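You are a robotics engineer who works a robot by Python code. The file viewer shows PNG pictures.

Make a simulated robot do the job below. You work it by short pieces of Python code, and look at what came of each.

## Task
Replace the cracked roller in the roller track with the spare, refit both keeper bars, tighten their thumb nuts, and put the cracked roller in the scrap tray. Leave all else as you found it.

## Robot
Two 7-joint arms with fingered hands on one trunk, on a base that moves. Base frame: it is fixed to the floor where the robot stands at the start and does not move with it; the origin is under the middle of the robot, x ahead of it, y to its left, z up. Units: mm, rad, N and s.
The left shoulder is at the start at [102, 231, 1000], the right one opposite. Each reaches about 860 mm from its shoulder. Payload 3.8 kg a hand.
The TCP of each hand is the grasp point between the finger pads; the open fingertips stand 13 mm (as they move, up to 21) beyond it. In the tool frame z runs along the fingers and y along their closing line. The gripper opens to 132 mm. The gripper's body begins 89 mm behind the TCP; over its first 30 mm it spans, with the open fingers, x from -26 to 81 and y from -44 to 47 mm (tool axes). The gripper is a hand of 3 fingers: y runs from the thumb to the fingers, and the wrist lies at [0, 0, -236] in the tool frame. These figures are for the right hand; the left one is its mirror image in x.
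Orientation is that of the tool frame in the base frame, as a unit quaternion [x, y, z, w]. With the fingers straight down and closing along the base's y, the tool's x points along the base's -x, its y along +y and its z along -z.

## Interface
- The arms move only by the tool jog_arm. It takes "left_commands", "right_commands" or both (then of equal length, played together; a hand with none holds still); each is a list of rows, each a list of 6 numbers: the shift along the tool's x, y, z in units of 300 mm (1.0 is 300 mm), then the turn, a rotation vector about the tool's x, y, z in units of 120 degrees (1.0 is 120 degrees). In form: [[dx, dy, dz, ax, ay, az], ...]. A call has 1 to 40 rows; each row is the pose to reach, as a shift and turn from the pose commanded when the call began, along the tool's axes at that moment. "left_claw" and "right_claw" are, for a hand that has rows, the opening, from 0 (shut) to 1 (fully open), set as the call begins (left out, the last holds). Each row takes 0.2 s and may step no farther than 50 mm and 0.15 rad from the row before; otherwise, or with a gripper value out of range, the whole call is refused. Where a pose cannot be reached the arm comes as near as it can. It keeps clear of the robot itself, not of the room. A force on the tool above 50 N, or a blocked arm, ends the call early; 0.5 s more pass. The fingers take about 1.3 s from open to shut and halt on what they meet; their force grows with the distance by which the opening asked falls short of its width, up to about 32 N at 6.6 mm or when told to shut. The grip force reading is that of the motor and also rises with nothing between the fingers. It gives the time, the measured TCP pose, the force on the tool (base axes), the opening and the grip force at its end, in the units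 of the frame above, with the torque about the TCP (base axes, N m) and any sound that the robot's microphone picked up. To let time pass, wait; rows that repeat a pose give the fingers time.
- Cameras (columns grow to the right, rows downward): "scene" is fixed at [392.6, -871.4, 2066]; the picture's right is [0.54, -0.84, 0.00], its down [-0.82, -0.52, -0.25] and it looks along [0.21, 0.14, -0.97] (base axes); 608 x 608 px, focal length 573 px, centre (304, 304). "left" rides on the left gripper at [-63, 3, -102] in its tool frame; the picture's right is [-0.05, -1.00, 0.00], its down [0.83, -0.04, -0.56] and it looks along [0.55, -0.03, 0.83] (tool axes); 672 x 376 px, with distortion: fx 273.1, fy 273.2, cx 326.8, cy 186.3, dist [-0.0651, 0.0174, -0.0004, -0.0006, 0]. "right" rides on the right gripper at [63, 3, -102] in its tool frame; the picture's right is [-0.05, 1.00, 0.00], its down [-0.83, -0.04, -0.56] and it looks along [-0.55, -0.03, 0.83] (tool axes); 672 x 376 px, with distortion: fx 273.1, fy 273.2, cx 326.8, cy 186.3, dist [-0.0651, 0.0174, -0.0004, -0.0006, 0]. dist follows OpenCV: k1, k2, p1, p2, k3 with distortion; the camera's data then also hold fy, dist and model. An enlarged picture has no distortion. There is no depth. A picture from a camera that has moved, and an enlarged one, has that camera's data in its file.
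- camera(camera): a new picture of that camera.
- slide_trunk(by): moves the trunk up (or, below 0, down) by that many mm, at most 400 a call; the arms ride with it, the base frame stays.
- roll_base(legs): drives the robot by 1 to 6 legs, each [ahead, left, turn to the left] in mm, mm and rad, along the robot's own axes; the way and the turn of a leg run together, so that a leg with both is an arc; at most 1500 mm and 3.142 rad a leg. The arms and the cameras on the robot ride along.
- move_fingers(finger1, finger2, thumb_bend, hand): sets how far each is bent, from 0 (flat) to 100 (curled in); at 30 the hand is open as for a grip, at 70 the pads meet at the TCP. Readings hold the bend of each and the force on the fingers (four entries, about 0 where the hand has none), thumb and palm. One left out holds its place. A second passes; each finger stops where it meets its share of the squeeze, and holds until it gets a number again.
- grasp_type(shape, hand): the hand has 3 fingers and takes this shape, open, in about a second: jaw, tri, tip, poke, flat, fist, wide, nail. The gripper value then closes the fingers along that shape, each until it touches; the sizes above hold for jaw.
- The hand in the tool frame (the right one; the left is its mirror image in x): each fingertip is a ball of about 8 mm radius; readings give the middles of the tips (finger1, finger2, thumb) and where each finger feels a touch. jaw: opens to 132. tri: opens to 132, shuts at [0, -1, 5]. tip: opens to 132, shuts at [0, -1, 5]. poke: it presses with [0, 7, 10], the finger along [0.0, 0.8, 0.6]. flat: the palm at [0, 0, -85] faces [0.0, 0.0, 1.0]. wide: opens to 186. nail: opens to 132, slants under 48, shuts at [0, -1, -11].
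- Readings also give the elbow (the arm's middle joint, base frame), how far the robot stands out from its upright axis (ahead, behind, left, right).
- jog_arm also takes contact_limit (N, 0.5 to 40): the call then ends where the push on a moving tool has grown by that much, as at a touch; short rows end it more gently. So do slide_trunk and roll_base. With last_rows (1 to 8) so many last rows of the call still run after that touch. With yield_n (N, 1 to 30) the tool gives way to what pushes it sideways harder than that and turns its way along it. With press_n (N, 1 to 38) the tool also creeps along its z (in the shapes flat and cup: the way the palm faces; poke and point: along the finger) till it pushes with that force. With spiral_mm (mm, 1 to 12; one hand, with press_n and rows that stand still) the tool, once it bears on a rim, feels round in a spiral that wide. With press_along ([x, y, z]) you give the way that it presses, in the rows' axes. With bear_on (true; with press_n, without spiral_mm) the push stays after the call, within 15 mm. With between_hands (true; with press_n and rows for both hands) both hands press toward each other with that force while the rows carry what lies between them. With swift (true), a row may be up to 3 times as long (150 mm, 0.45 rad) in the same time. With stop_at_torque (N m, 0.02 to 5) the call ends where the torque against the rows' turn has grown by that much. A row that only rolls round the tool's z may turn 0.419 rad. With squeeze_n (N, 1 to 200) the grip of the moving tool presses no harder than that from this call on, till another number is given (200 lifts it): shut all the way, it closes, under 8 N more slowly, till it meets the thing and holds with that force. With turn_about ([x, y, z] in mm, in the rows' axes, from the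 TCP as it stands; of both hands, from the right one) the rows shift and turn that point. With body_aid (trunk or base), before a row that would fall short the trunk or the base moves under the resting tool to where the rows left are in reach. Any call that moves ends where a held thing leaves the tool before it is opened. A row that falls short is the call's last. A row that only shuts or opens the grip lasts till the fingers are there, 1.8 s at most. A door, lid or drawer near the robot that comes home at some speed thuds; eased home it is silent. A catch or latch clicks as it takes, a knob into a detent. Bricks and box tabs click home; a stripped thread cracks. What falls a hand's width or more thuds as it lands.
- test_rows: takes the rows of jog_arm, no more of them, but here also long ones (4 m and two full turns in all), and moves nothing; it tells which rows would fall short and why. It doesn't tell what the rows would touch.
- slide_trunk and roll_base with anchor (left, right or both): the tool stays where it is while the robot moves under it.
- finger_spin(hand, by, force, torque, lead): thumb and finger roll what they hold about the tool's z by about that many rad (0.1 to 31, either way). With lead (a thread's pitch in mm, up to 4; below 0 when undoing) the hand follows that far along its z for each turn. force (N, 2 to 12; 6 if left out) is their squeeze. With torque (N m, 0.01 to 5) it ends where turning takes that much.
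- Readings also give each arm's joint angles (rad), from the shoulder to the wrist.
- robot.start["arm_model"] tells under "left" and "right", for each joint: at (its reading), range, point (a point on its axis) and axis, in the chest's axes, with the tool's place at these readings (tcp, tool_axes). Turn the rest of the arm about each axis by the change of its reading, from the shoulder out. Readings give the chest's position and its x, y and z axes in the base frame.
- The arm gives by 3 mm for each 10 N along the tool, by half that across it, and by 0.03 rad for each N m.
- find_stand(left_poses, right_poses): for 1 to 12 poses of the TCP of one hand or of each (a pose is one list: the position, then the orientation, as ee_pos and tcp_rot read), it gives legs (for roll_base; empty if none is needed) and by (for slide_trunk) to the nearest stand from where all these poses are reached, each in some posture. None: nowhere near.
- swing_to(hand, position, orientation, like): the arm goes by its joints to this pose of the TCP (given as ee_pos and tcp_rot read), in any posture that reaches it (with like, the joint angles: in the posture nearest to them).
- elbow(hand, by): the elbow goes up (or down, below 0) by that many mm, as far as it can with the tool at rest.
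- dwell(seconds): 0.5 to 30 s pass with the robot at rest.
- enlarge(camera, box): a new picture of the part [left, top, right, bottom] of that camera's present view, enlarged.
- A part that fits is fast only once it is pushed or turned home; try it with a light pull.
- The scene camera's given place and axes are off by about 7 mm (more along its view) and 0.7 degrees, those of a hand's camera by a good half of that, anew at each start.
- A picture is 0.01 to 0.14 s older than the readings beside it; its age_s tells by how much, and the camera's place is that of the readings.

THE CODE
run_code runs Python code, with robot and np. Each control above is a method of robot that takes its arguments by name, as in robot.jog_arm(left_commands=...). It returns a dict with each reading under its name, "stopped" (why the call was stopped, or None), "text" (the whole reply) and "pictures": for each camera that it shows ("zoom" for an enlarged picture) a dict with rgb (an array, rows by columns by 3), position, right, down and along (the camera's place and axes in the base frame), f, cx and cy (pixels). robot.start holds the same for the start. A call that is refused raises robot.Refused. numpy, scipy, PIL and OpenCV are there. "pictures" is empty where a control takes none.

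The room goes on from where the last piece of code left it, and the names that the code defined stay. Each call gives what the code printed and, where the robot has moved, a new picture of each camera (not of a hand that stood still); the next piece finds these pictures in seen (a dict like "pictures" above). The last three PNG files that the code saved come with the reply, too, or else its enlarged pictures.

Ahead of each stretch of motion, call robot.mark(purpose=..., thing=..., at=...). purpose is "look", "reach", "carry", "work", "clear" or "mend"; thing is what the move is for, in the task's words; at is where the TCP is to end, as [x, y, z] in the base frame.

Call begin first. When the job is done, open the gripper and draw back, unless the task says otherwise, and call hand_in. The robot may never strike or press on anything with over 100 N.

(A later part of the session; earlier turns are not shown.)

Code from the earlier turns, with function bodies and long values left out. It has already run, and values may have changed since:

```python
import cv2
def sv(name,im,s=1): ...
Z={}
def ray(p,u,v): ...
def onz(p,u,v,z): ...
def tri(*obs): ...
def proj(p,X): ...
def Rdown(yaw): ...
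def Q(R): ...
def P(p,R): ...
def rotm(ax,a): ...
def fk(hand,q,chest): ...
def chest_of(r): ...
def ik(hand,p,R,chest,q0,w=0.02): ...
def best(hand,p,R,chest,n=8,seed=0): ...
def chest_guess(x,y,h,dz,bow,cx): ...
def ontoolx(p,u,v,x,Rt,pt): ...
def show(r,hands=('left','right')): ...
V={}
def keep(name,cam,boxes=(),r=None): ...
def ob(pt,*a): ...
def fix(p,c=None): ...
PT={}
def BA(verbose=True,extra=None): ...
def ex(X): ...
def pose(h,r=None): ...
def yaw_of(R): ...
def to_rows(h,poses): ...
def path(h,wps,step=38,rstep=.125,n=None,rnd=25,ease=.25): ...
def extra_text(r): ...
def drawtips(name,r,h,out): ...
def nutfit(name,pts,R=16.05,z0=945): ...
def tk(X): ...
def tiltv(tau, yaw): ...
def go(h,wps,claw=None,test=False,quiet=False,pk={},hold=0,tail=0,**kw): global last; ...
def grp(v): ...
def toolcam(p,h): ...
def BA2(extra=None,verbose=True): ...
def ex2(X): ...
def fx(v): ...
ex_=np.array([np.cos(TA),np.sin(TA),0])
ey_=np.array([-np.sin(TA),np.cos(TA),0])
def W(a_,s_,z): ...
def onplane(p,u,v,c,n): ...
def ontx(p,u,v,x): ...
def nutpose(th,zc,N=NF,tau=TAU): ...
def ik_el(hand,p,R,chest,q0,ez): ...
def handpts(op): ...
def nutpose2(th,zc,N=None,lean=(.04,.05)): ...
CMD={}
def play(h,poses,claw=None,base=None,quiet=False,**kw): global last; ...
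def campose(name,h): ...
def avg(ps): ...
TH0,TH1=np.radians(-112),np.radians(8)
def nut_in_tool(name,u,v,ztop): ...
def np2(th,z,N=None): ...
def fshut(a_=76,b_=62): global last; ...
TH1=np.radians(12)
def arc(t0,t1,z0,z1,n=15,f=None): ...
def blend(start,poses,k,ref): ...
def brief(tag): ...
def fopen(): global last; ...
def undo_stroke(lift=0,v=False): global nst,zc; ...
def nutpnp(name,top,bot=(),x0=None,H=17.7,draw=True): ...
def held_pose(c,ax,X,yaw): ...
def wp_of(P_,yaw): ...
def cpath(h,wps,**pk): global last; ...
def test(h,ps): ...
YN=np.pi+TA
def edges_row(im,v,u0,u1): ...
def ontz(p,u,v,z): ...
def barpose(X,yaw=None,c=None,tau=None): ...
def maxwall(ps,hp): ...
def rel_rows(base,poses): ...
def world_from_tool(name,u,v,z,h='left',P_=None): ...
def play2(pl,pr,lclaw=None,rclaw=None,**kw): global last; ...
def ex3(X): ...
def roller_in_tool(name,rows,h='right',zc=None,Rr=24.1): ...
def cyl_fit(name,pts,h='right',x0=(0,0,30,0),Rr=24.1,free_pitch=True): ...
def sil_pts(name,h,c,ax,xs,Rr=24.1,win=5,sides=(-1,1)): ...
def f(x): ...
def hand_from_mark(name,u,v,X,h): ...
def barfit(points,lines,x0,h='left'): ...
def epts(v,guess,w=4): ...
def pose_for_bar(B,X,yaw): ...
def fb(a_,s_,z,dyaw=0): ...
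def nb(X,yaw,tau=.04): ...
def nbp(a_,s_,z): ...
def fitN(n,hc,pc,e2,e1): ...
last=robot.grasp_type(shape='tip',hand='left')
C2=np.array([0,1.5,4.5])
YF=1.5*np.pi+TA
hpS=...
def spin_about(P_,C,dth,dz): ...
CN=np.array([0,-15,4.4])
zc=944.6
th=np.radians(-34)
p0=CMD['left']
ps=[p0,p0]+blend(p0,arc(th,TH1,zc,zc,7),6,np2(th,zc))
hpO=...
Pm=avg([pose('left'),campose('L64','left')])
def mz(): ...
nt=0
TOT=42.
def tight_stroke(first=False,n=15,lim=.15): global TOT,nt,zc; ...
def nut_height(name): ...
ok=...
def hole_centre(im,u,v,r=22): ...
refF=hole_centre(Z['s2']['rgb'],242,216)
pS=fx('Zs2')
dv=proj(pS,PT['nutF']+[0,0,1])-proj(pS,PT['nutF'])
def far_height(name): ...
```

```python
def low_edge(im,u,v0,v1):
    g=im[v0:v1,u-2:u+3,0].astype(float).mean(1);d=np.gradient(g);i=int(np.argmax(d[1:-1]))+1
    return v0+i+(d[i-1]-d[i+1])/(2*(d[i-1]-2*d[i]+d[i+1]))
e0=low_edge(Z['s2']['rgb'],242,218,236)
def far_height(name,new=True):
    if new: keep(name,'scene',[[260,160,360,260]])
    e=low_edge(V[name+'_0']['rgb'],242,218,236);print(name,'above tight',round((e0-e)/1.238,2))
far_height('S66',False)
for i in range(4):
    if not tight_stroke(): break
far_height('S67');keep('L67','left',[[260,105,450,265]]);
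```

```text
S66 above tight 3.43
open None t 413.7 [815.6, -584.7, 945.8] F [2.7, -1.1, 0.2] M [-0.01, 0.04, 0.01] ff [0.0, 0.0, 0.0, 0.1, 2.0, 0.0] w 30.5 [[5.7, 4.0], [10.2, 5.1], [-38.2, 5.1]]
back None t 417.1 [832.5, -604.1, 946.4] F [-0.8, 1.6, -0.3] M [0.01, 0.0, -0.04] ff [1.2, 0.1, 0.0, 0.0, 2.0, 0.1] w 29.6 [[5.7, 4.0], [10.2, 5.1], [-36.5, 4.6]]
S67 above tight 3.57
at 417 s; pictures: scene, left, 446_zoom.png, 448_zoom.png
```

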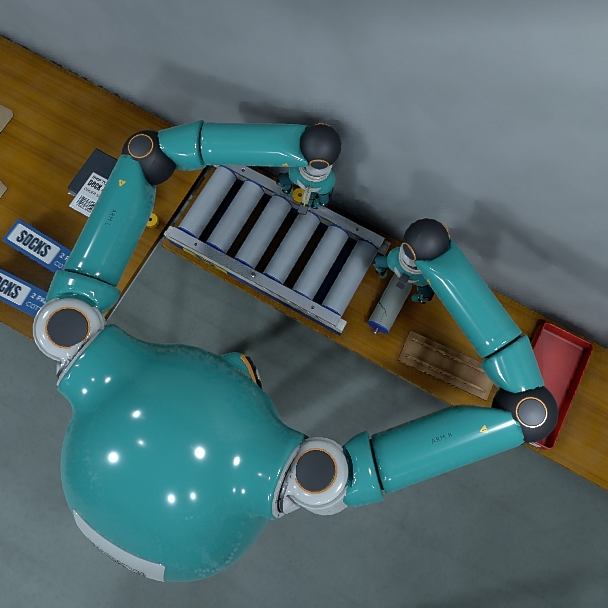

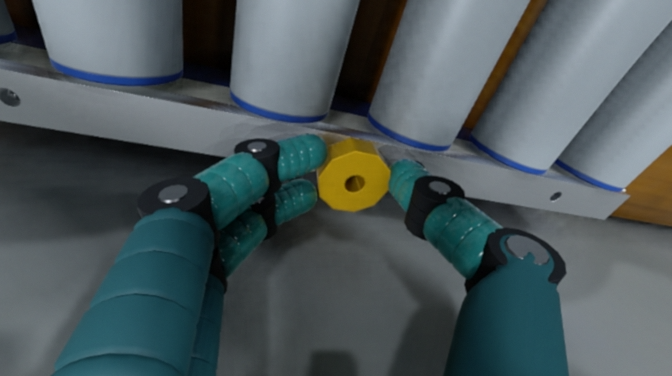

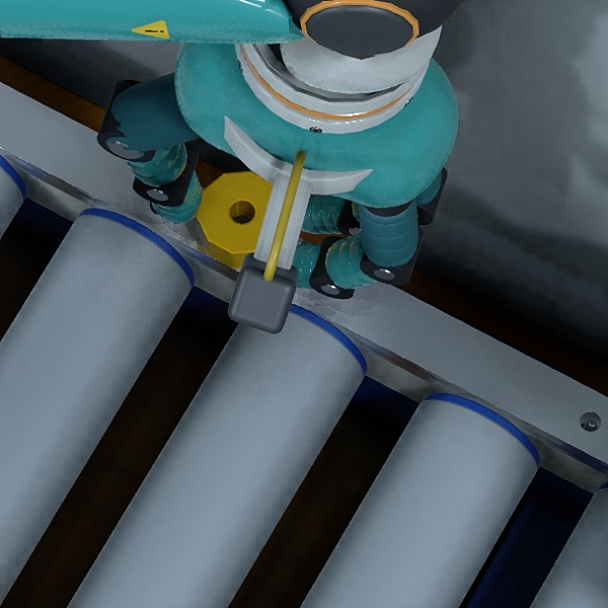

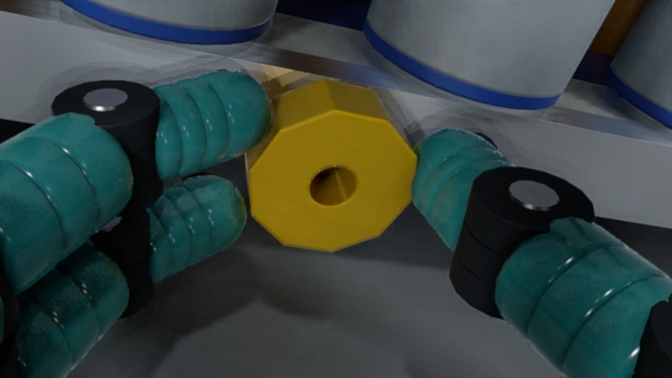

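```python
print(last['left_bend'])
def fopen():
    global last
    for k in range(3):
        last=robot.move_fingers(finger1=68.7-k*.5,finger2=68.7-k*.5,thumb_bend=50.2-k*.4,hand='left')
        t=last['left_fingertips']
        if max(last['left_finger forces'])<.6 and t[2][1]<-40.3 and min(t[0][1],t[1][1])>7: return True
        brief('not open');print(last['left_bend'])
    return False
def tight_stroke(first=False,n=15,lim=.15):
    global zc,nt,TOT
    if not first:
        if not fopen(): return False
        th=yaw_of(CMD['left'][1])-yaw_of(np2(0,zc)[1]);th=(th+np.pi)%(2*np.pi)-np.pi
        k=max(2,int(np.ceil((TH1-th)/.146)))
        play('left',blend(CMD['left'],arc(th,TH1,zc,zc,k),k,np2(th,zc)),quiet=True,contact_limit=8)
        if last['stopped'] or max(last['left_finger forces'])>1: brief('back');return False
    fshut(75,60.5)
    play('left',arc(TH1,TH0,zc,zc-.4,n),quiet=True,stop_at_torque=lim);nt+=1
    if not last['stopped']: zc-=.4;TOT+=124
    brief('turn %d Mz %s'%(nt,mz()));return not last['stopped']
ok=tight_stroke(first=True)
for i in range(3):
    if ok: ok=tight_stroke()
far_height('S68');keep('L68','left',[[260,105,450,265]]);print(zc)
```

```text
[71.0, 69.0, 53.0]
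turn 4 Mz 0.051 None t 421.5 [814.2, -584.4, 944.7] F [-1.2, -2.4, -0.1] M [-0.12, -0.15, 0.01] ff [12.0, 11.0, 0.1, 0.0, 14.8, 0.1] w 26.2 [[1.7, 0.5], [0.7, 0.4], [-36.2, 5.9]]
turn 5 Mz 0.009 None t 430.5 [814.9, -583.6, 944.9] F [1.3, 0.3, -0.9] M [-0.07, -0.18, 0.02] ff [10.2, 11.4, 0.1, 0.0, 20.5, 0.0] w 25.2 [[2.3, -0.3], [2.9, 1.0], [-36.4, 6.6]]
not open None t 431.6 [813.9, -584.8, 945.4] F [-0.1, -1.0, -0.1] M [0.03, 0.0, -0.01] ff [0.0, 0.0, 0.0, 0.0, 0.8, 0.0] w 36.0 [[10.0, 4.3], [12.7, 5.2], [-39.9, 4.5]]
[69.0, 68.0, 52.0]
turn 6 Mz 0.042 None t 440.6 [815.1, -583.7, 944.3] F [3.6, -0.7, -0.2] M [-0.01, -0.21, 0.05] ff [10.2, 10.1, 0.0, 0.1, 20.9, 0.0] w 25.0 [[1.9, 1.0], [3.0, 1.4], [-36.2, 6.5]]
turn 7 Mz 0.046 None t 449.9 [815.6, -583.9, 944.2] F [2.3, -1.9, 0.0] M [-0.09, -0.2, 0.03] ff [9.5, 10.5, 0.0, 0.1, 20.8, 0.0] w 25.2 [[2.5, 0.9], [2.4, 0.9], [-37.1, 6.4]]
S68 above tight 1.97
941.8000000000002
at 450 s; pictures: scene, left, 466_zoom.png, 468_zoom.png
```

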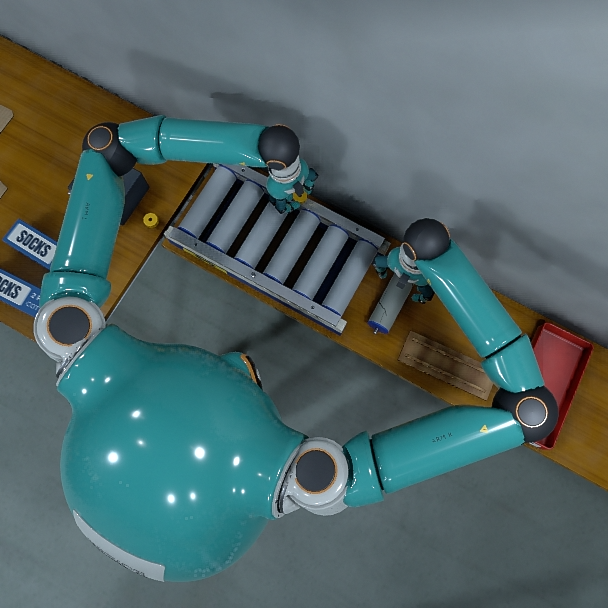

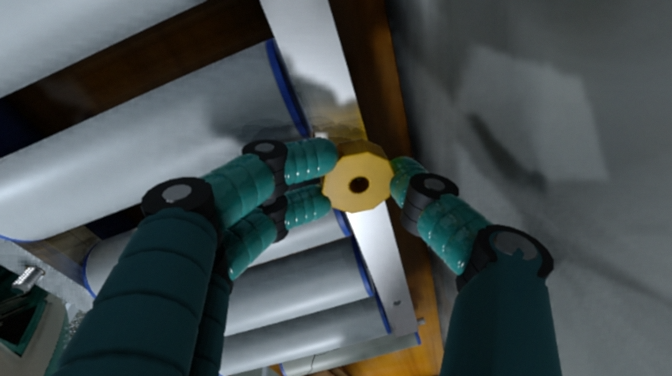

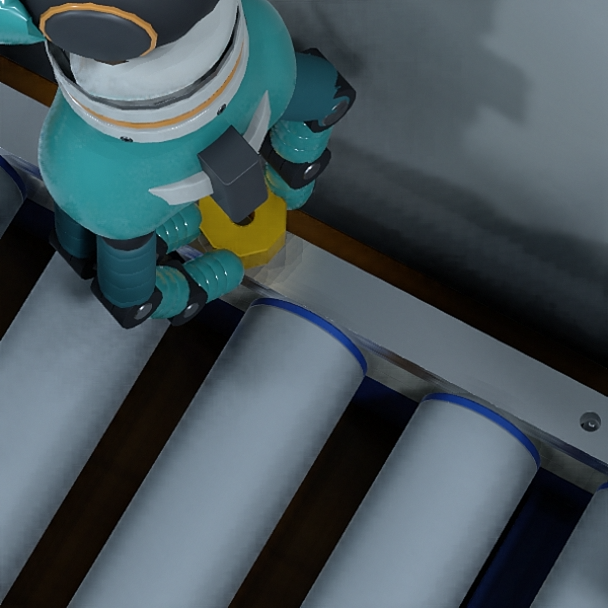

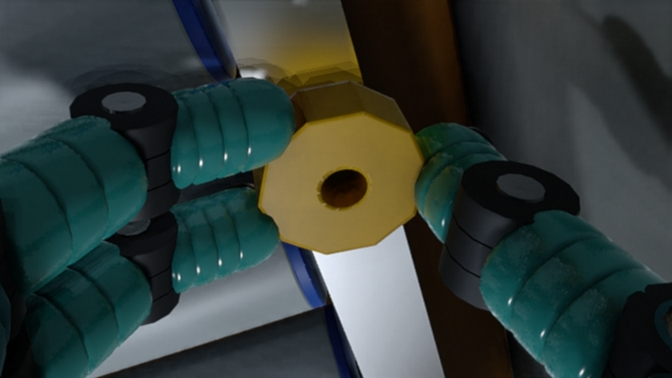

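```python
ok=True
for i in range(3):
    if ok: ok=tight_stroke()
far_height('S69')
while ok and nt<14: 
    zc=max(zc,940.2);ok=tight_stroke(n=24)
extra_text(last)
far_height('S70');keep('L70','left',[[260,105,450,265]]);print(zc,TOT)
```

```text
not open None t 450.9 [814.1, -584.0, 943.9] F [1.4, 0.1, -0.1] M [0.01, 0.01, 0.0] ff [0.0, 0.0, 0.0, 0.0, 1.3, 0.1] w 35.0 [[9.3, 3.6], [12.3, 5.7], [-38.9, 6.4]]
[70.0, 68.0, 54.0]
turn 8 Mz 0.01 None t 460.0 [814.9, -584.3, 943.7] F [4.0, 0.7, -0.2] M [-0.05, -0.17, 0.04] ff [10.0, 10.2, 0.1, 0.0, 20.8, 0.0] w 25.2 [[1.6, 0.5], [3.4, 0.9], [-36.4, 5.6]]
turn 9 Mz 0.03 None t 469.3 [815.2, -584.0, 943.5] F [2.9, 3.1, 1.8] M [-0.06, -0.21, 0.09] ff [9.8, 10.1, 0.1, 0.0, 21.3, 0.1] w 24.9 [[2.1, 0.7], [2.2, 0.8], [-35.5, 7.8]]
not open None t 470.5 [813.4, -584.9, 944.1] F [1.0, -1.2, 0.3] M [-0.02, -0.03, -0.04] ff [0.0, 0.1, 0.0, 0.0, 0.7, 0.1] w 36.3 [[10.3, 4.5], [11.5, 4.3], [-40.7, 5.6]]
[69.0, 68.0, 54.0]
turn 10 Mz 0.031 None t 479.4 [814.7, -585.3, 943.0] F [4.2, -0.8, -0.7] M [-0.05, -0.13, 0.04] ff [9.6, 10.3, 0.0, 0.0, 21.4, 0.0] w 25.3 [[1.0, 0.4], [2.7, 1.4], [-36.7, 6.4]]
S69 above tight 0.65
not open None t 480.5 [814.7, -585.6, 942.8] F [2.0, 0.5, 0.5] M [0.02, -0.02, 0.03] ff [0.0, 0.0, 0.0, 0.0, 1.4, 0.0] w 34.6 [[9.3, 5.2], [12.1, 5.5], [-39.8, 4.3]]
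[69.0, 68.0, 54.0]
turn 11 Mz 0.04 None t 491.3 [814.0, -585.1, 940.9] F [2.9, 0.4, 0.2] M [-0.08, -0.18, 0.06] ff [11.3, 10.1, 0.1, 0.0, 19.0, 0.1] w 26.0 [[2.1, 0.3], [1.5, 1.2], [-37.0, 6.2]]
turn 12 Mz 0.122 None t 502.0 [815.3, -585.6, 939.9] F [2.5, -0.3, 0.1] M [-0.05, -0.23, 0.13] ff [10.7, 12.7, 0.1, 0.0, 20.1, 0.1] w 24.9 [[2.3, 0.4], [2.6, 1.3], [-35.6, 6.5]]
turn 13 Mz 0.019 stopped in row 5 (left hand): the torque grew by the amount asked; the commanded pose is now the measured one t 509.7 [827.3, -604.1, 943.6] F [0.0, 0.8, 0.8] M [0.11, 0.01, 0.02] ff [10.6, 12.6, 0.0, 0.1, 19.9, 0.0] w 24.9 [[1.5, -1.0], [2.6, 1.3], [-36.5, 7.6]]
clock: 509.7
left joints allow a turn about the tool's z of: [5.585, -0.349]
stopped in row 5 (left hand): the torque grew by the amount asked; the commanded pose is now the measured one
S70 above tight -4.16
940.2 1530.0
at 510 s; pictures: scene, left, 485_zoom.png, 500_zoom.png, 502_zoom.png
```

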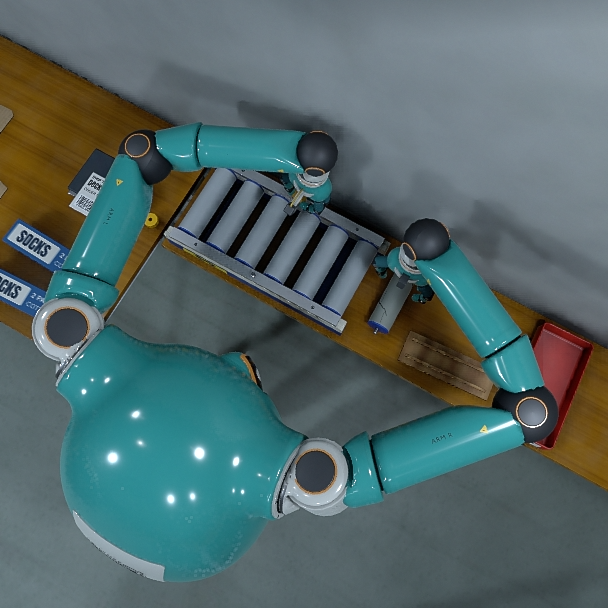

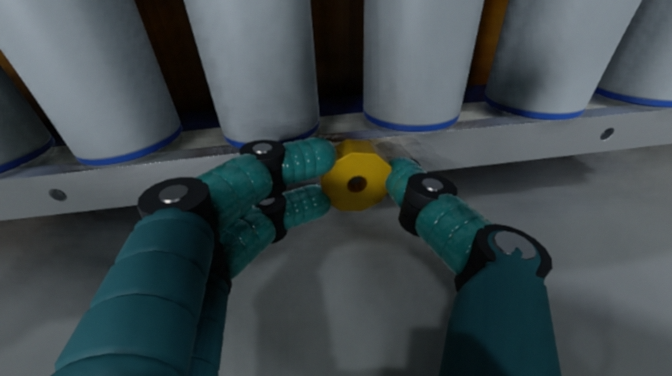

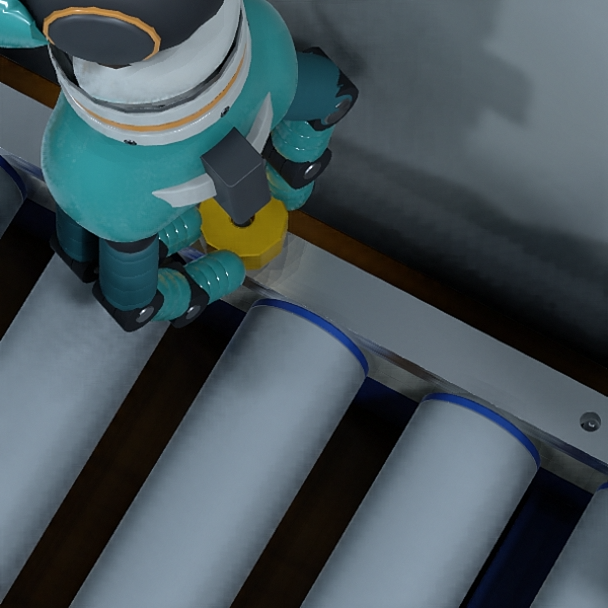

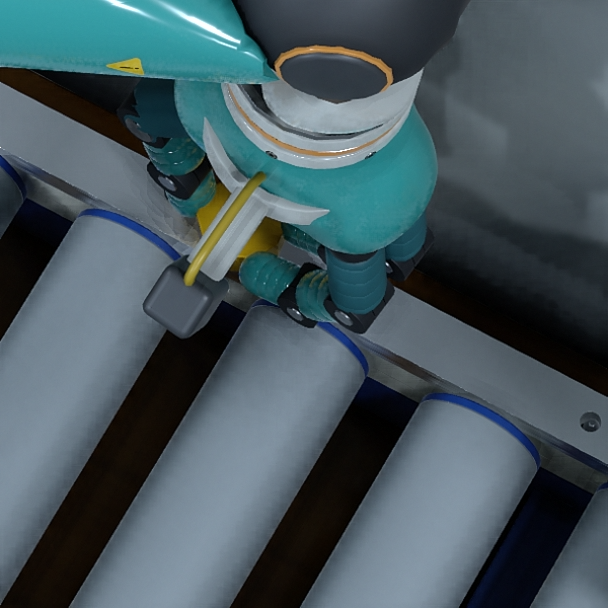

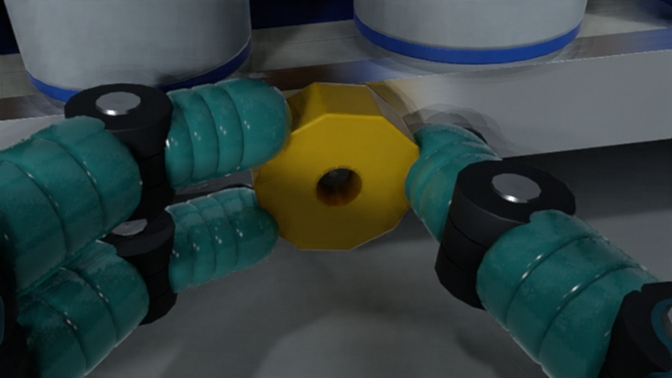

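```python
th=yaw_of(CMD['left'][1])-yaw_of(np2(0,zc)[1]);th=(th+np.pi)%(2*np.pi)-np.pi;print(np.degrees(th))
first=True
for k in range(6):
    t1=th-np.radians(12);ps=arc(th,t1,zc,zc,3)
    if first: ps=blend(CMD['left'],ps,3,np2(th,zc));first=False
    play('left',ps,quiet=True);th=t1;m=mz();brief('th %.0f Mz %s'%(np.degrees(th),m));extra_text(last) if 'sound' in last['text'] else None
    keep('L71_%d'%k,'left',[[260,105,450,265]])
    if m>.30 or last['stopped']: break
```

```text
-6.178976626727887
th -18 Mz 0.24 None t 510.7 [825.1, -606.2, 942.4] F [-1.2, 3.1, 0.9] M [0.08, 0.04, 0.27] ff [11.0, 11.6, 0.0, 0.1, 20.5, 0.0] w 25.7 [[1.5, -1.0], [2.4, 1.2], [-36.5, 7.6]]
th -30 Mz 0.221 None t 511.6 [824.6, -603.9, 942.8] F [-1.4, 2.9, 0.2] M [0.06, -0.01, 0.26] ff [11.5, 11.3, 0.0, 0.0, 21.2, 0.1] w 25.7 [[1.5, -1.0], [2.4, 1.2], [-36.5, 7.6]]
th -42 Mz 0.33 None t 512.5 [819.7, -602.8, 942.8] F [1.2, 2.5, 0.0] M [0.09, 0.0, 0.34] ff [11.0, 12.8, 0.1, 0.0, 21.8, 0.0] w 25.8 [[1.5, -1.0], [0.9, 0.5], [-36.5, 7.6]]
at 512 s; pictures: scene, left, 506_zoom.png, 509_zoom.png, 512_zoom.png
```

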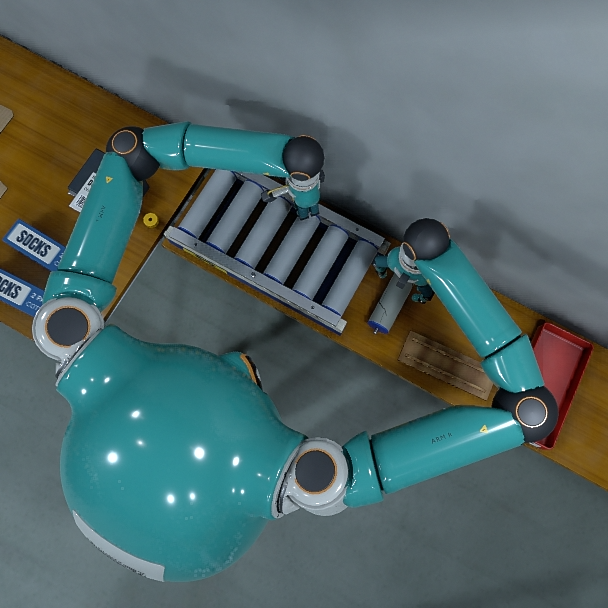

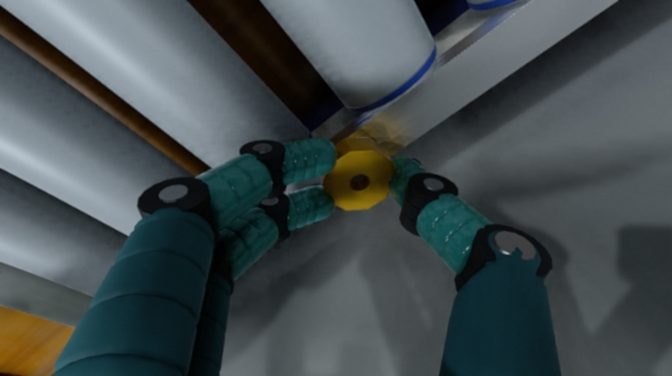

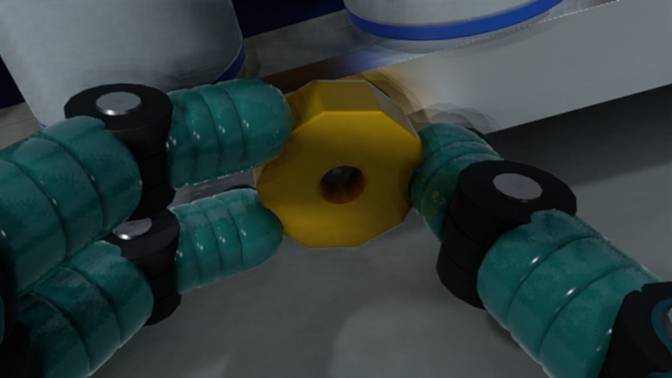

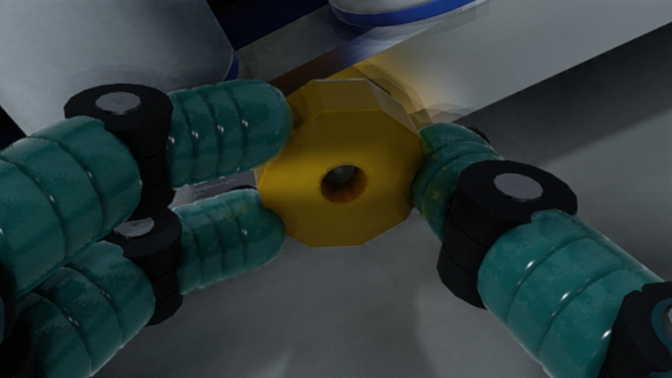

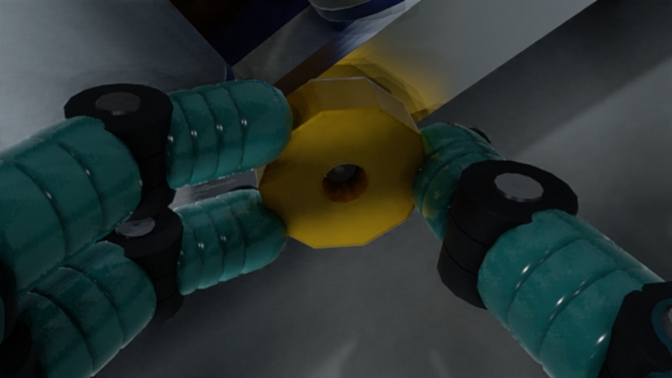

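```python
t1=th-np.radians(10);ps=arc(th,t1,zc,zc,3)
play('left',ps+[ps[-1]]*2,quiet=True);th=t1;brief('th %.0f Mz %s'%(np.degrees(th),mz()));extra_text(last)
robot.mark(purpose='clear',thing='far thumb nut',at=[810,-595,990])
print(fopen());brief('open')
keep('L72','left',[[260,105,450,265]])
N1=np.array([629.1,-327.2,872.5]);AX1=np.array([0,0,1.])
p,R=CMD['left']
up=[(p+[0,0,z],R) for z in(5,14,26)]
CMD_=CMD['left'];CMD['left']=up[-1]
ps=up+cpath('left',[(p+[-30,15,48],YF+th-.1),([660,-380,988],YN),wp_of(held_pose(C2,AX1,N1+[0,-3,85],YN),YN),wp_of(held_pose(C2,AX1,N1+[0,0,30],YN),YN)],rnd=16);CMD['left']=CMD_
test('left',ps);print(maxwall(ps,hpS))
```

```text
th -52 Mz 0.32 None t 513.9 [817.2, -600.2, 941.7] F [-1.1, -0.1, 0.3] M [0.03, 0.01, 0.33] ff [12.6, 13.8, 0.0, 0.1, 21.4, 0.0] w 25.9 [[1.5, -1.0], [1.0, -0.7], [-36.5, 7.6]]
clock: 513.9
left joints allow a turn about the tool's z of: [4.887, -1.047]
True
open None t 515.8 [817.4, -600.5, 941.9] F [0.2, 0.3, -0.1] M [0.01, -0.03, 0.03] ff [0.1, 0.0, 0.0, 0.0, 0.0, 0.0] w 39.5 [[11.0, 5.0], [11.1, 4.2], [-41.4, 4.0]]
16 every row is in reach
left fingertips at the last pose, as now bent (base frame): [[618.0, -318.0, 899.0], [620.0, -342.0, 900.0], [672.0, -326.0, 900.0]]
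231.0493807859434
at 516 s; pictures: scene, left, 517_zoom.png
```

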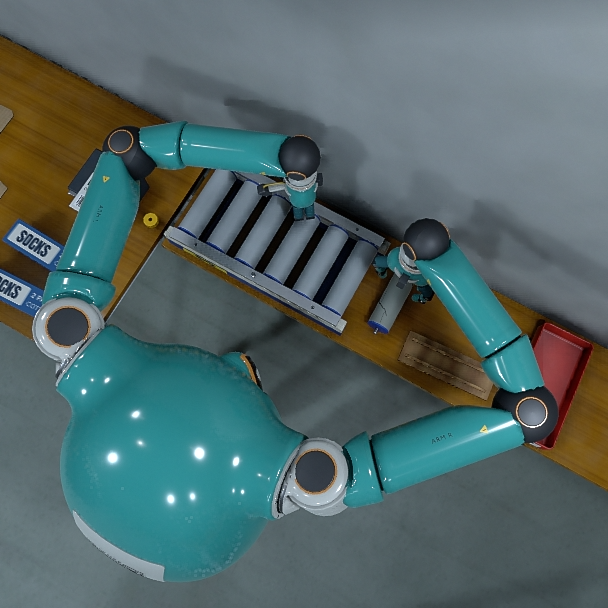

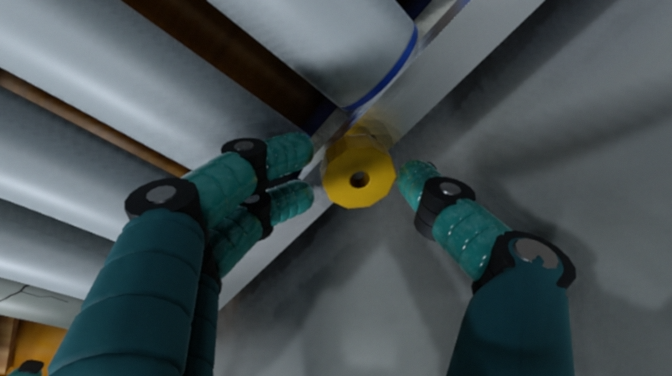

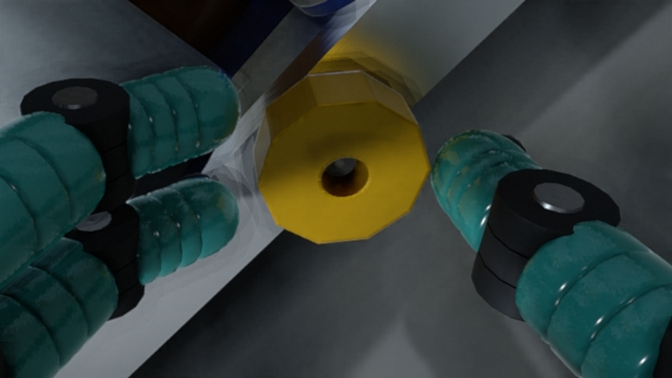

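```python
play('left',up,quiet=True)
robot.mark(purpose='reach',thing='near thumb nut',at=[630,-327,877])
ps=cpath('left',[(p+[-30,15,48],YF+th-.1),([660,-380,988],YN),wp_of(held_pose(C2,AX1,N1+[0,-3,85],YN),YN),wp_of(held_pose(C2,AX1,N1+[0,0,.5],YN),YN)],rnd=16)
play('left',ps,claw=44/132)
keep('L73','left',[[230,105,420,265]]);far_height('S73')
```

```text
stopped: None clock 520.1
left pos [628.6, -327.6, 876.0] yaw -176.44 z [ 0.    -0.008 -1.   ] F [0.4, -0.2, 1.0] M [-0.01, -0.01, 0.01] w 43.6 gf 0.1
   q [1.213, 1.784, -0.986, 2.293, -1.506, 1.297, 0.878] tips [[-12.3, 30.0, 5.0], [12.4, 30.3, 5.4], [0.3, -30.6, 4.2]] ff [0.0, 0.1, 0.0, 0.1, 0.0, 0.1] elbow [413.3, -135.6, 1186.1]
S73 above tight -0.11
at 520 s; pictures: scene, left, 523_zoom.png, 525_zoom.png
```

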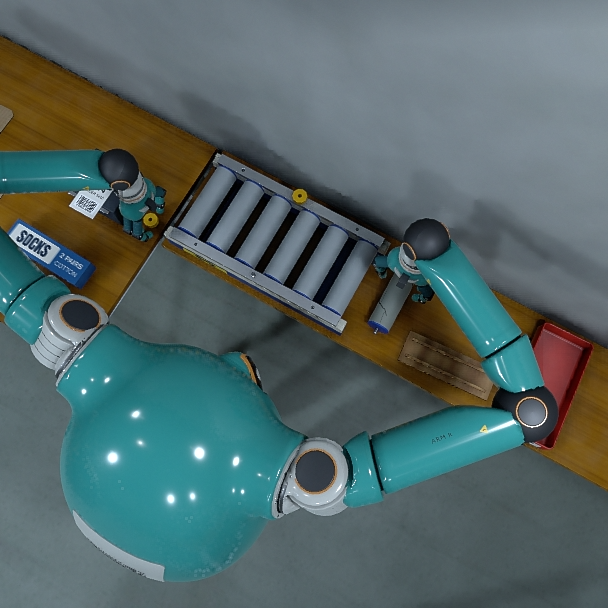

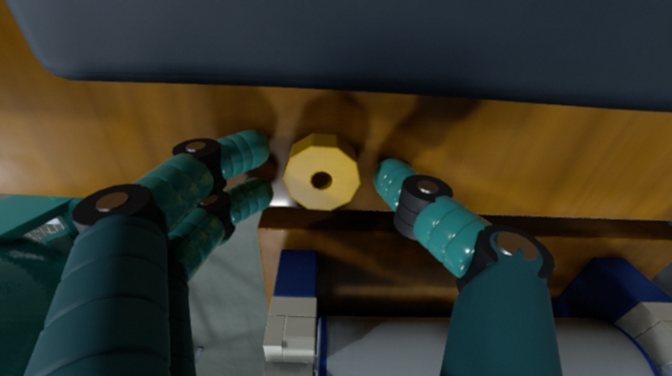

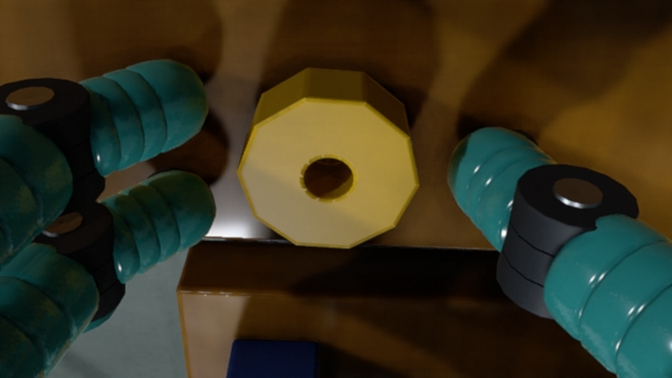

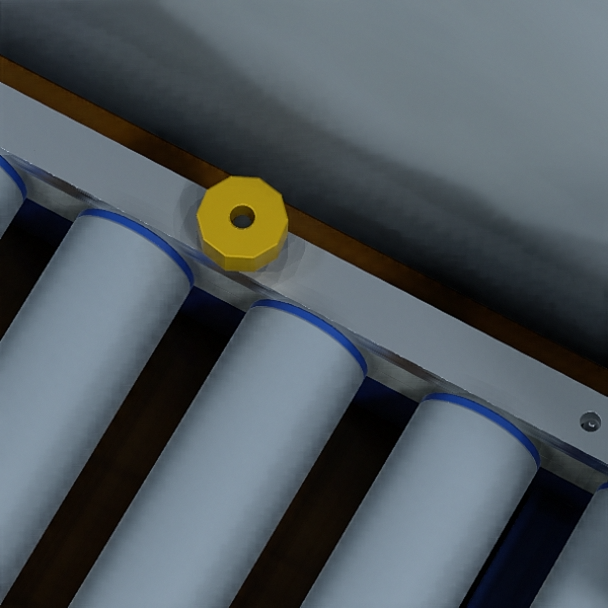

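```python
p,R=CMD['left']
play('left',[(p+R@np.array([-1.3,-1.3,-.7]),R)]*4,claw=0,squeeze_n=12,quiet=True);brief('shut')
robot.mark(purpose='carry',thing='near thumb nut',at=[634,-601,947])
NN=(PT['studN']+PT['nutN'])/2;p,R=CMD['left']
ps=cpath('left',[(p+[0,-2,100],YN),wp_of(held_pose(C2,AX1,[633,-585,982],YN),YN),wp_of(held_pose(C2,AX1,np.r_[NN[:2],957],YN),YN)],rnd=14,step=36)
test('left',ps)
play('left',ps)
keep('L74','left',[[230,105,420,265],[290,120,350,154],[285,290,345,324]]);
```

```text
shut None t 521.4 [631.6, -327.8, 875.2] F [0.9, 0.0, -0.2] M [0.0, 0.02, 0.0] ff [2.7, 2.4, 0.1, 0.0, 5.1, 0.1] w 22.7 [[22.1, 4.9], [19.8, 5.0], [-20.6, 3.9]]
13 every row is in reach
left fingertips at the last pose, as now bent (base frame): [[613.0, -592.0, 955.0], [616.0, -616.0, 955.0], [656.0, -602.0, 956.0]]
stopped: None clock 524.4
left pos [635.4, -603.3, 959.7] yaw -176.51 z [ 0.002 -0.007 -1.   ] F [-0.1, -1.1, 0.2] M [-0.01, -0.03, 0.01] w 22.8 gf 8.4
   q [1.812, 0.897, -1.061, 2.217, -1.412, 1.698, 1.742] tips [[-12.5, 20.8, 5.1], [12.3, 17.9, 4.7], [-0.5, -19.1, 3.6]] ff [4.3, 3.8, 0.0, 0.0, 8.1, 0.1] elbow [640.6, -305.0, 1155.1]
at 524 s; pictures: scene, left, 531_zoom.png, 532_zoom.png, 533_zoom.png
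```

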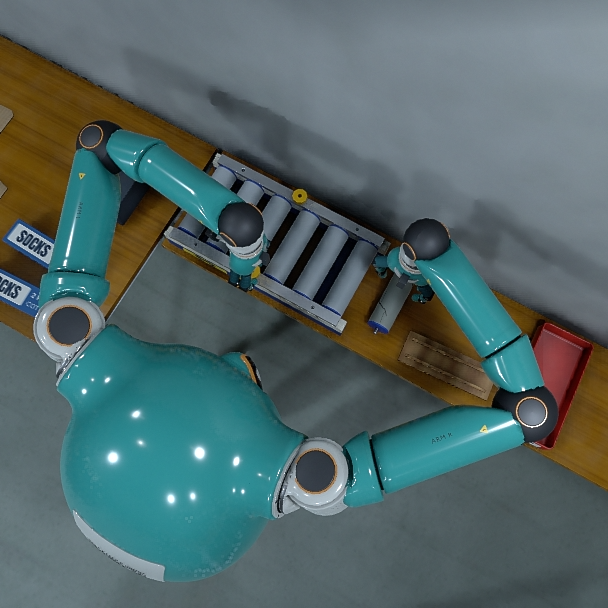

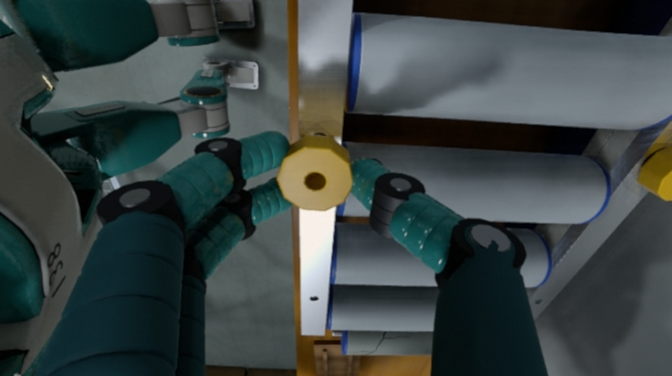

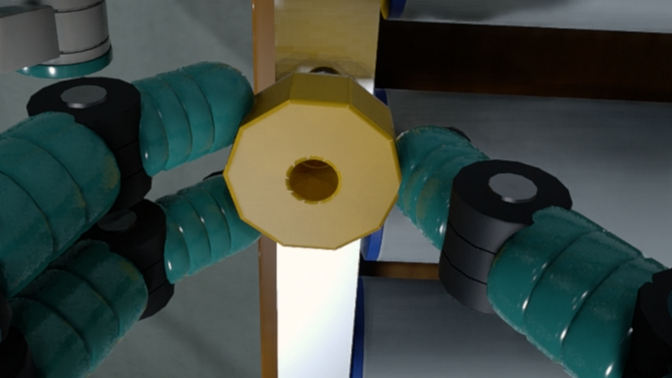

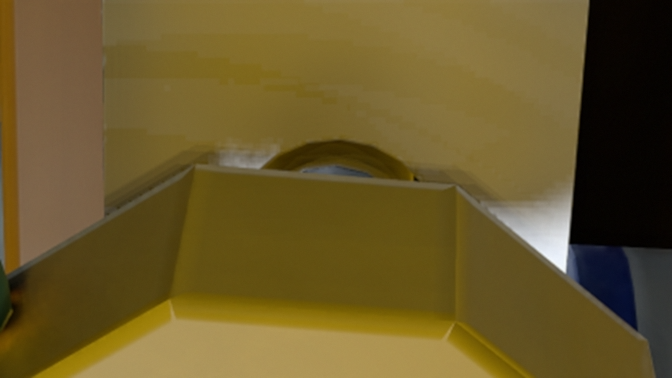

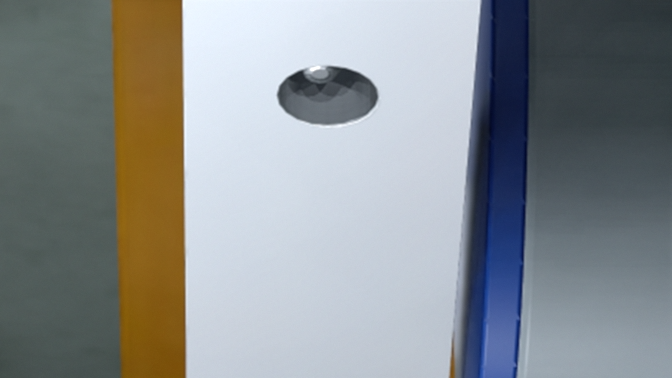

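```python
c,ax=nutpnp('L74_0',[(223,174),(240,128),(290,101),(350,104),(393,140),(401,185),(381,227),(335,250),(281,247),(239,219)],[(294,72),(352,76)],H=12,draw=False)
Pm=avg([pose('left'),campose('L74','left')])
top=Pm[0]+Pm[1]@c;axw=Pm[1]@ax;print('nut top',tk(top),'axis',axw@ex_,axw@ey_,'hub',tk(top+axw*17.7))
print('hole centre at nut top',tk(world_from_tool('L74_0',313.5,181,top[2],P_=Pm)))
print('rim near',tk(world_from_tool('L74_1',338,140,926.1,P_=Pm)),'stud near',[tk(world_from_tool('L74_1',336,166,z,P_=Pm)) for z in(916,926)],'bar edges',tk(world_from_tool('L74_1',103,100,926.1,P_=Pm)),tk(world_from_tool('L74_1',581,100,926.1,P_=Pm)))
print('pin tip',tk(world_from_tool('L74_2',318,72,923.9,P_=Pm)),'hole',tk(world_from_tool('L74_2',328,96,926.1,P_=Pm)),'ref',tk(PT['tipNR']),tk(NN))
print('far nut',tk(world_from_tool('L74',538,301,926.1,P_=Pm)),tk(Pm[0]),tk(CMD['left'][0]))
```

```text
top centre [-1.39  2.29 -3.17] axis [0.004 0.011 1.   ] bottom [-1.34  2.42  8.83] rms 1.14
nut top [ -0.6  -1.1 963.1] axis -0.009528426642470195 -0.010679133753328256 hub [ -0.8  -1.3 945.4]
hole centre at nut top [ -0.6  -0.9 963.1]
rim near [  0.3   4.7 926.1] stud near [array([  0.1,  -1. , 916. ]), array([  0.2,   3.4, 926. ])] bar edges [-10.5   6.2 926.1] [ 11.3   7.2 926.1]
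pin tip [  -0.5 -140.4  923.9] hole [   0.4 -140.1  926.1] ref [  -0.3 -140.2  923.9] [  0.   -0.3 941.7]
far nut [ 192.9 -139.   926.1] [  1.7  -2.5 959.9] [  1.5  -0.3 961.5]
at 524 s; pictures: none, as the robot has not moved
```

```python
p,R=CMD['left'];dcor=.7*ex_+.8*ey_
play('left',[(p+dcor-[0,0,z],R) for z in(1.5,3.5,5,6.5,8,10,12,14,16,18,20)],contact_limit=3);extra_text(last)
keep('L75','left',[[230,105,420,265]]);Pm=avg([pose('left'),campose('L75','left')]);print('nut top',tk(Pm[0]+Pm[1]@c))
```

```text
stopped: stopped in row 10 (left hand): the force on the tool changed by as much as was asked; the commanded pose now lies on the row's line, as far along as the tool got clock 527.0
left pos [637.5, -601.6, 945.6] yaw -176.51 z [ 0.    -0.008 -1.   ] F [-0.4, -0.3, 0.5] M [0.0, 0.06, 0.01] w 22.3 gf 10.3
   q [1.796, 0.902, -1.094, 2.225, -1.445, 1.669, 1.735] tips [[-12.5, 20.8, 5.1], [12.3, 17.9, 4.7], [-0.5, -19.1, 3.6]] ff [6.1, 4.5, 0.1, 0.0, 10.1, 0.0] elbow [637.2, -303.4, 1147.4]
clock: 527.0
left joints allow a turn about the tool's z of: [4.712, -1.222]
stopped in row 10 (left hand): the force on the tool changed by as much as was asked; the commanded pose now lies on the row's line, as far along as the tool got
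nut top [  0.4   0.6 949.1]
at 527 s; pictures: scene, left, 537_zoom.png
```

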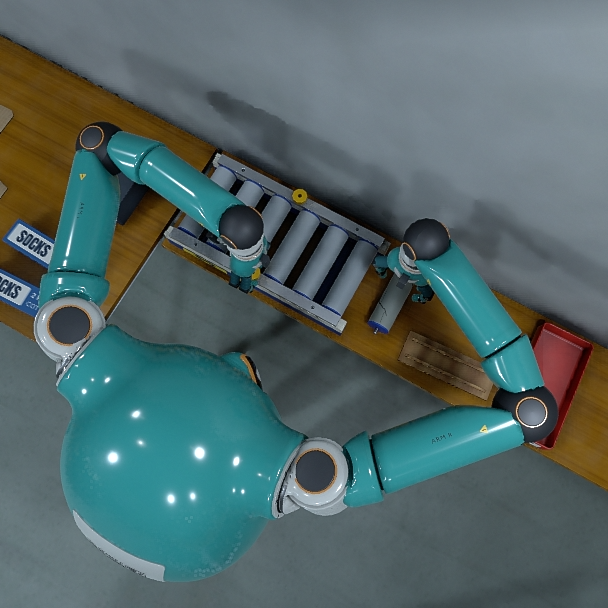

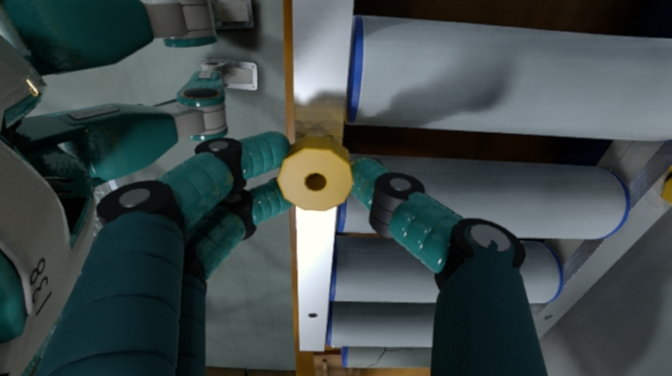

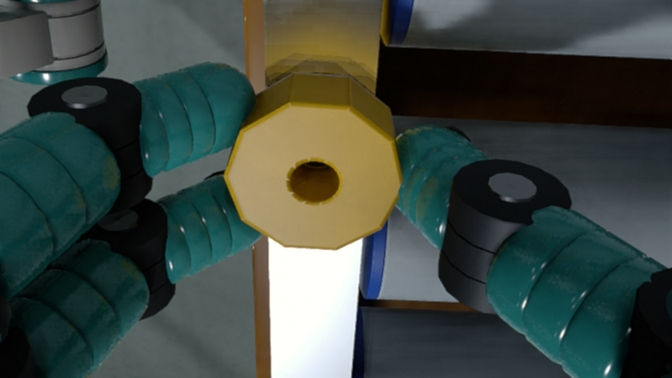

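```python
robot.mark(purpose='work',thing='near thumb nut',at=[634,-601,944])
NC=Pm[0]+Pm[1]@c;CMD['left']=Pm;P0=Pm
ang=np.radians(175);n=21
ps=[spin_about(P0,NC,0,-1.3)]+[spin_about(P0,NC,-ang*i/n,-1.3-.6*i/n) for i in range(1,n+1)]
play('left',ps,quiet=True,stop_at_torque=.15);brief('turn 1');TOTN=175
keep('L76','left',[[230,105,420,265]])
Pm=avg([pose('left'),campose('L76','left')]);print(tk(Pm[0]+Pm[1]@c),tk(NC))
```

```text
turn 1 None t 531.9 [631.8, -600.6, 944.8] F [-2.0, -1.0, 2.5] M [0.01, 0.0, 0.04] ff [6.5, 5.8, 0.0, 0.0, 12.5, 0.0] w 22.7 [[20.8, 5.1], [17.9, 4.7], [-19.1, 3.6]]
[  0.4  -1.5 948.1] [  0.4   0.6 949.1]
at 532 s; pictures: scene, left, 541_zoom.png
```

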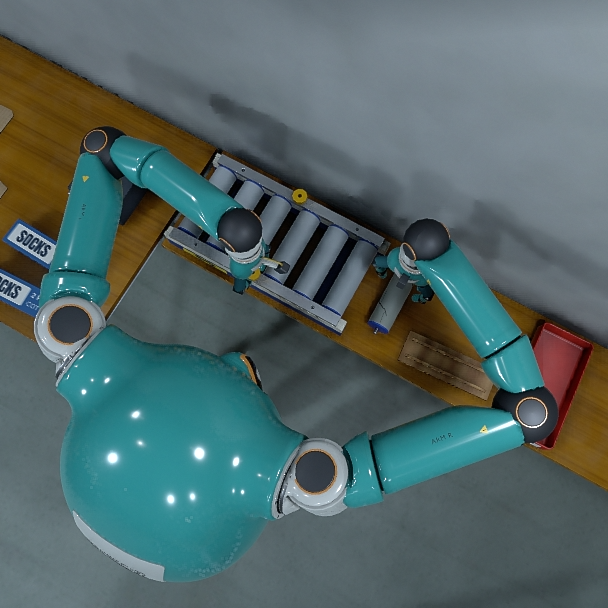

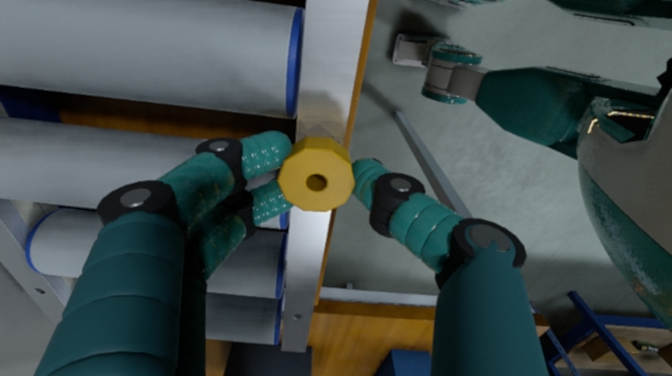

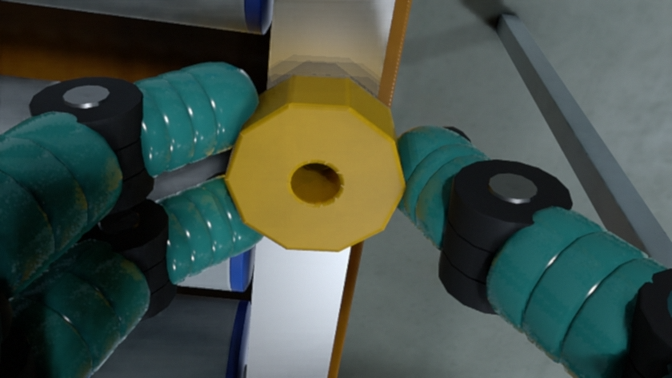

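```python
AXN=W(.1,-.5,0)[:2];Y0=np.radians(246);Y1=np.radians(8);zt=948.2
def ap(yw,z): return np.r_[AXN,z],Rdown(yw)
def cur_yaw(): 
    y=yaw_of(CMD['left'][1]);return y if y>-.6 else y+2*np.pi
def roll(y0,y1,z0,z1,step):
    n=int(np.ceil(abs(y1-y0)/step));w=np.minimum(1,.5+.25*np.minimum(np.arange(n+1),np.arange(n+1)[::-1]));u=np.cumsum(w)/w.sum()
    return [ap(y0+(y1-y0)*a_,z0+(z1-z0)*a_) for a_ in u]
def back():
    y=cur_yaw();ps=[CMD['left'],ap(y,zt)]+roll(y,Y0,zt,zt,.33)
    play('left',ps,claw=38/132,quiet=True)
    if last['stopped'] or max(last['left_finger forces'])>.8: brief('back');return False
    return True
def fwd(step=.3,lim=.14,sq=14):
    global zt,TOTN
    ps=[CMD['left']]*3+roll(Y0,Y1,zt,zt,step)
    play('left',ps,claw=0,squeeze_n=sq,quiet=True,stop_at_torque=lim)
    d=Y0-cur_yaw();TOTN+=np.degrees(d);zt-=1.25*d/(2*np.pi);brief('turn TOT %.0f'%TOTN);return not last['stopped']
y=cur_yaw();print(np.degrees(y));test('left',[CMD['left'],ap(y,zt)]+roll(y,Y0,zt,zt,.33))
ok=back()
keep('L77','left',[[230,105,420,265]])
if ok: ok=fwd()
keep('L78','left',[[230,105,420,265]]);
```

```text
8.460212915727933
16 every row is in reach
left fingertips at the last pose, as now bent (base frame): [[614.0, -616.0, 943.0], [637.0, -624.0, 943.0], [641.0, -585.0, 944.0]]
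turn TOT 413 None t 541.4 [634.3, -601.4, 946.5] F [-0.9, 4.0, -0.8] M [0.02, 0.0, 0.06] ff [5.7, 8.2, 0.1, 0.0, 11.9, 0.0] w 23.4 [[17.9, 5.5], [18.6, 5.8], [-22.3, 4.3]]
at 541 s; pictures: scene, 546_zoom.png, 549_zoom.png
```

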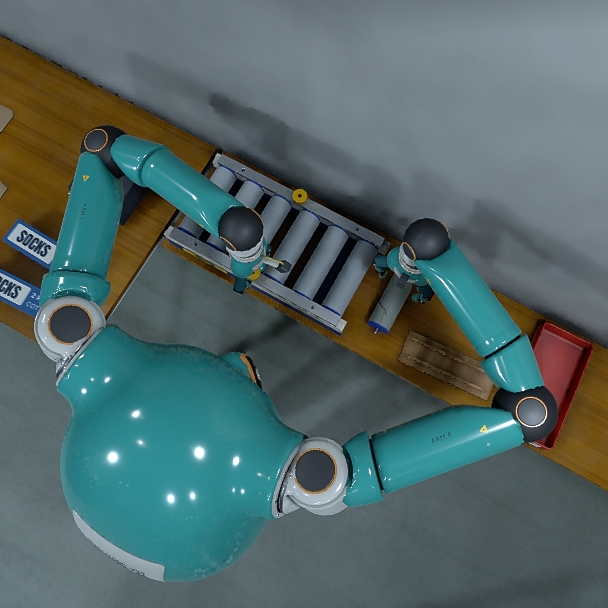

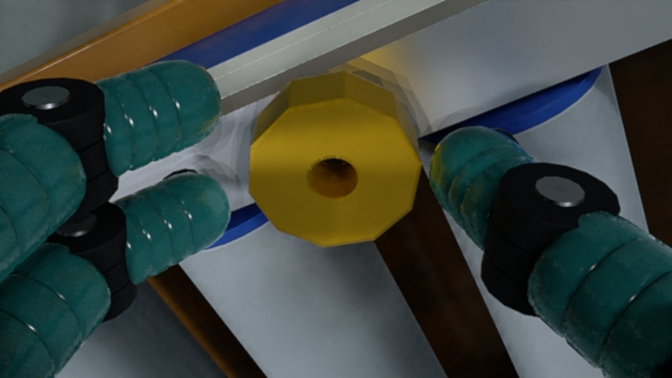

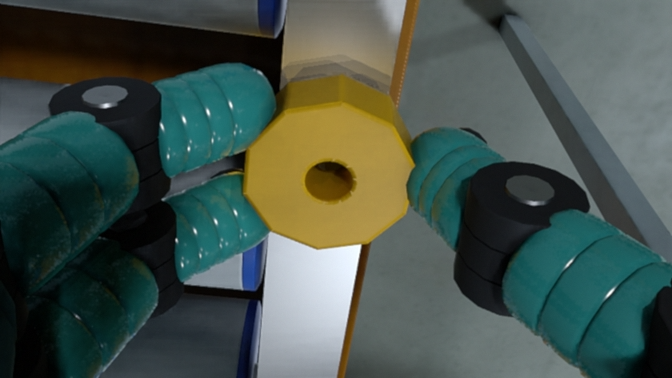

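```python
AXN=W(.0,.1,0)[:2]
ok=True
for i in range(4):
    ok=back() and fwd()
    if not ok: break
keep('L79','left',[[230,105,420,265]]);keep('S79','scene',[[215,235,315,335]]);print(zt)
```

```text
turn TOT 651 None t 551.1 [634.3, -601.3, 946.3] F [-1.0, 0.6, -2.7] M [0.0, -0.01, 0.04] ff [4.1, 4.5, 0.1, 0.0, 7.8, 0.0] w 23.7 [[18.3, 5.0], [17.5, 5.2], [-22.2, 3.6]]
turn TOT 889 None t 560.5 [634.0, -601.4, 946.4] F [0.7, -0.8, 0.9] M [0.01, 0.04, 0.04] ff [5.7, 5.3, 0.0, 0.0, 10.2, 0.1] w 23.5 [[17.7, 4.7], [17.4, 4.3], [-22.2, 4.1]]
turn TOT 1127 None t 570.0 [633.7, -601.0, 945.0] F [-0.6, 0.2, -0.2] M [0.04, -0.02, 0.07] ff [5.9, 6.0, 0.0, 0.0, 11.4, 0.0] w 24.5 [[17.5, 4.7], [17.5, 4.7], [-21.3, 4.1]]
turn TOT 1365 None t 580.6 [633.3, -600.5, 943.7] F [-0.6, -0.5, 0.2] M [-0.03, 0.0, 0.0] ff [6.4, 6.1, 0.0, 0.0, 12.2, 0.0] w 23.3 [[18.0, 5.0], [17.7, 5.2], [-21.3, 3.6]]
944.0680555555555
at 581 s; pictures: scene, 560_zoom.png, 562_zoom.png
```

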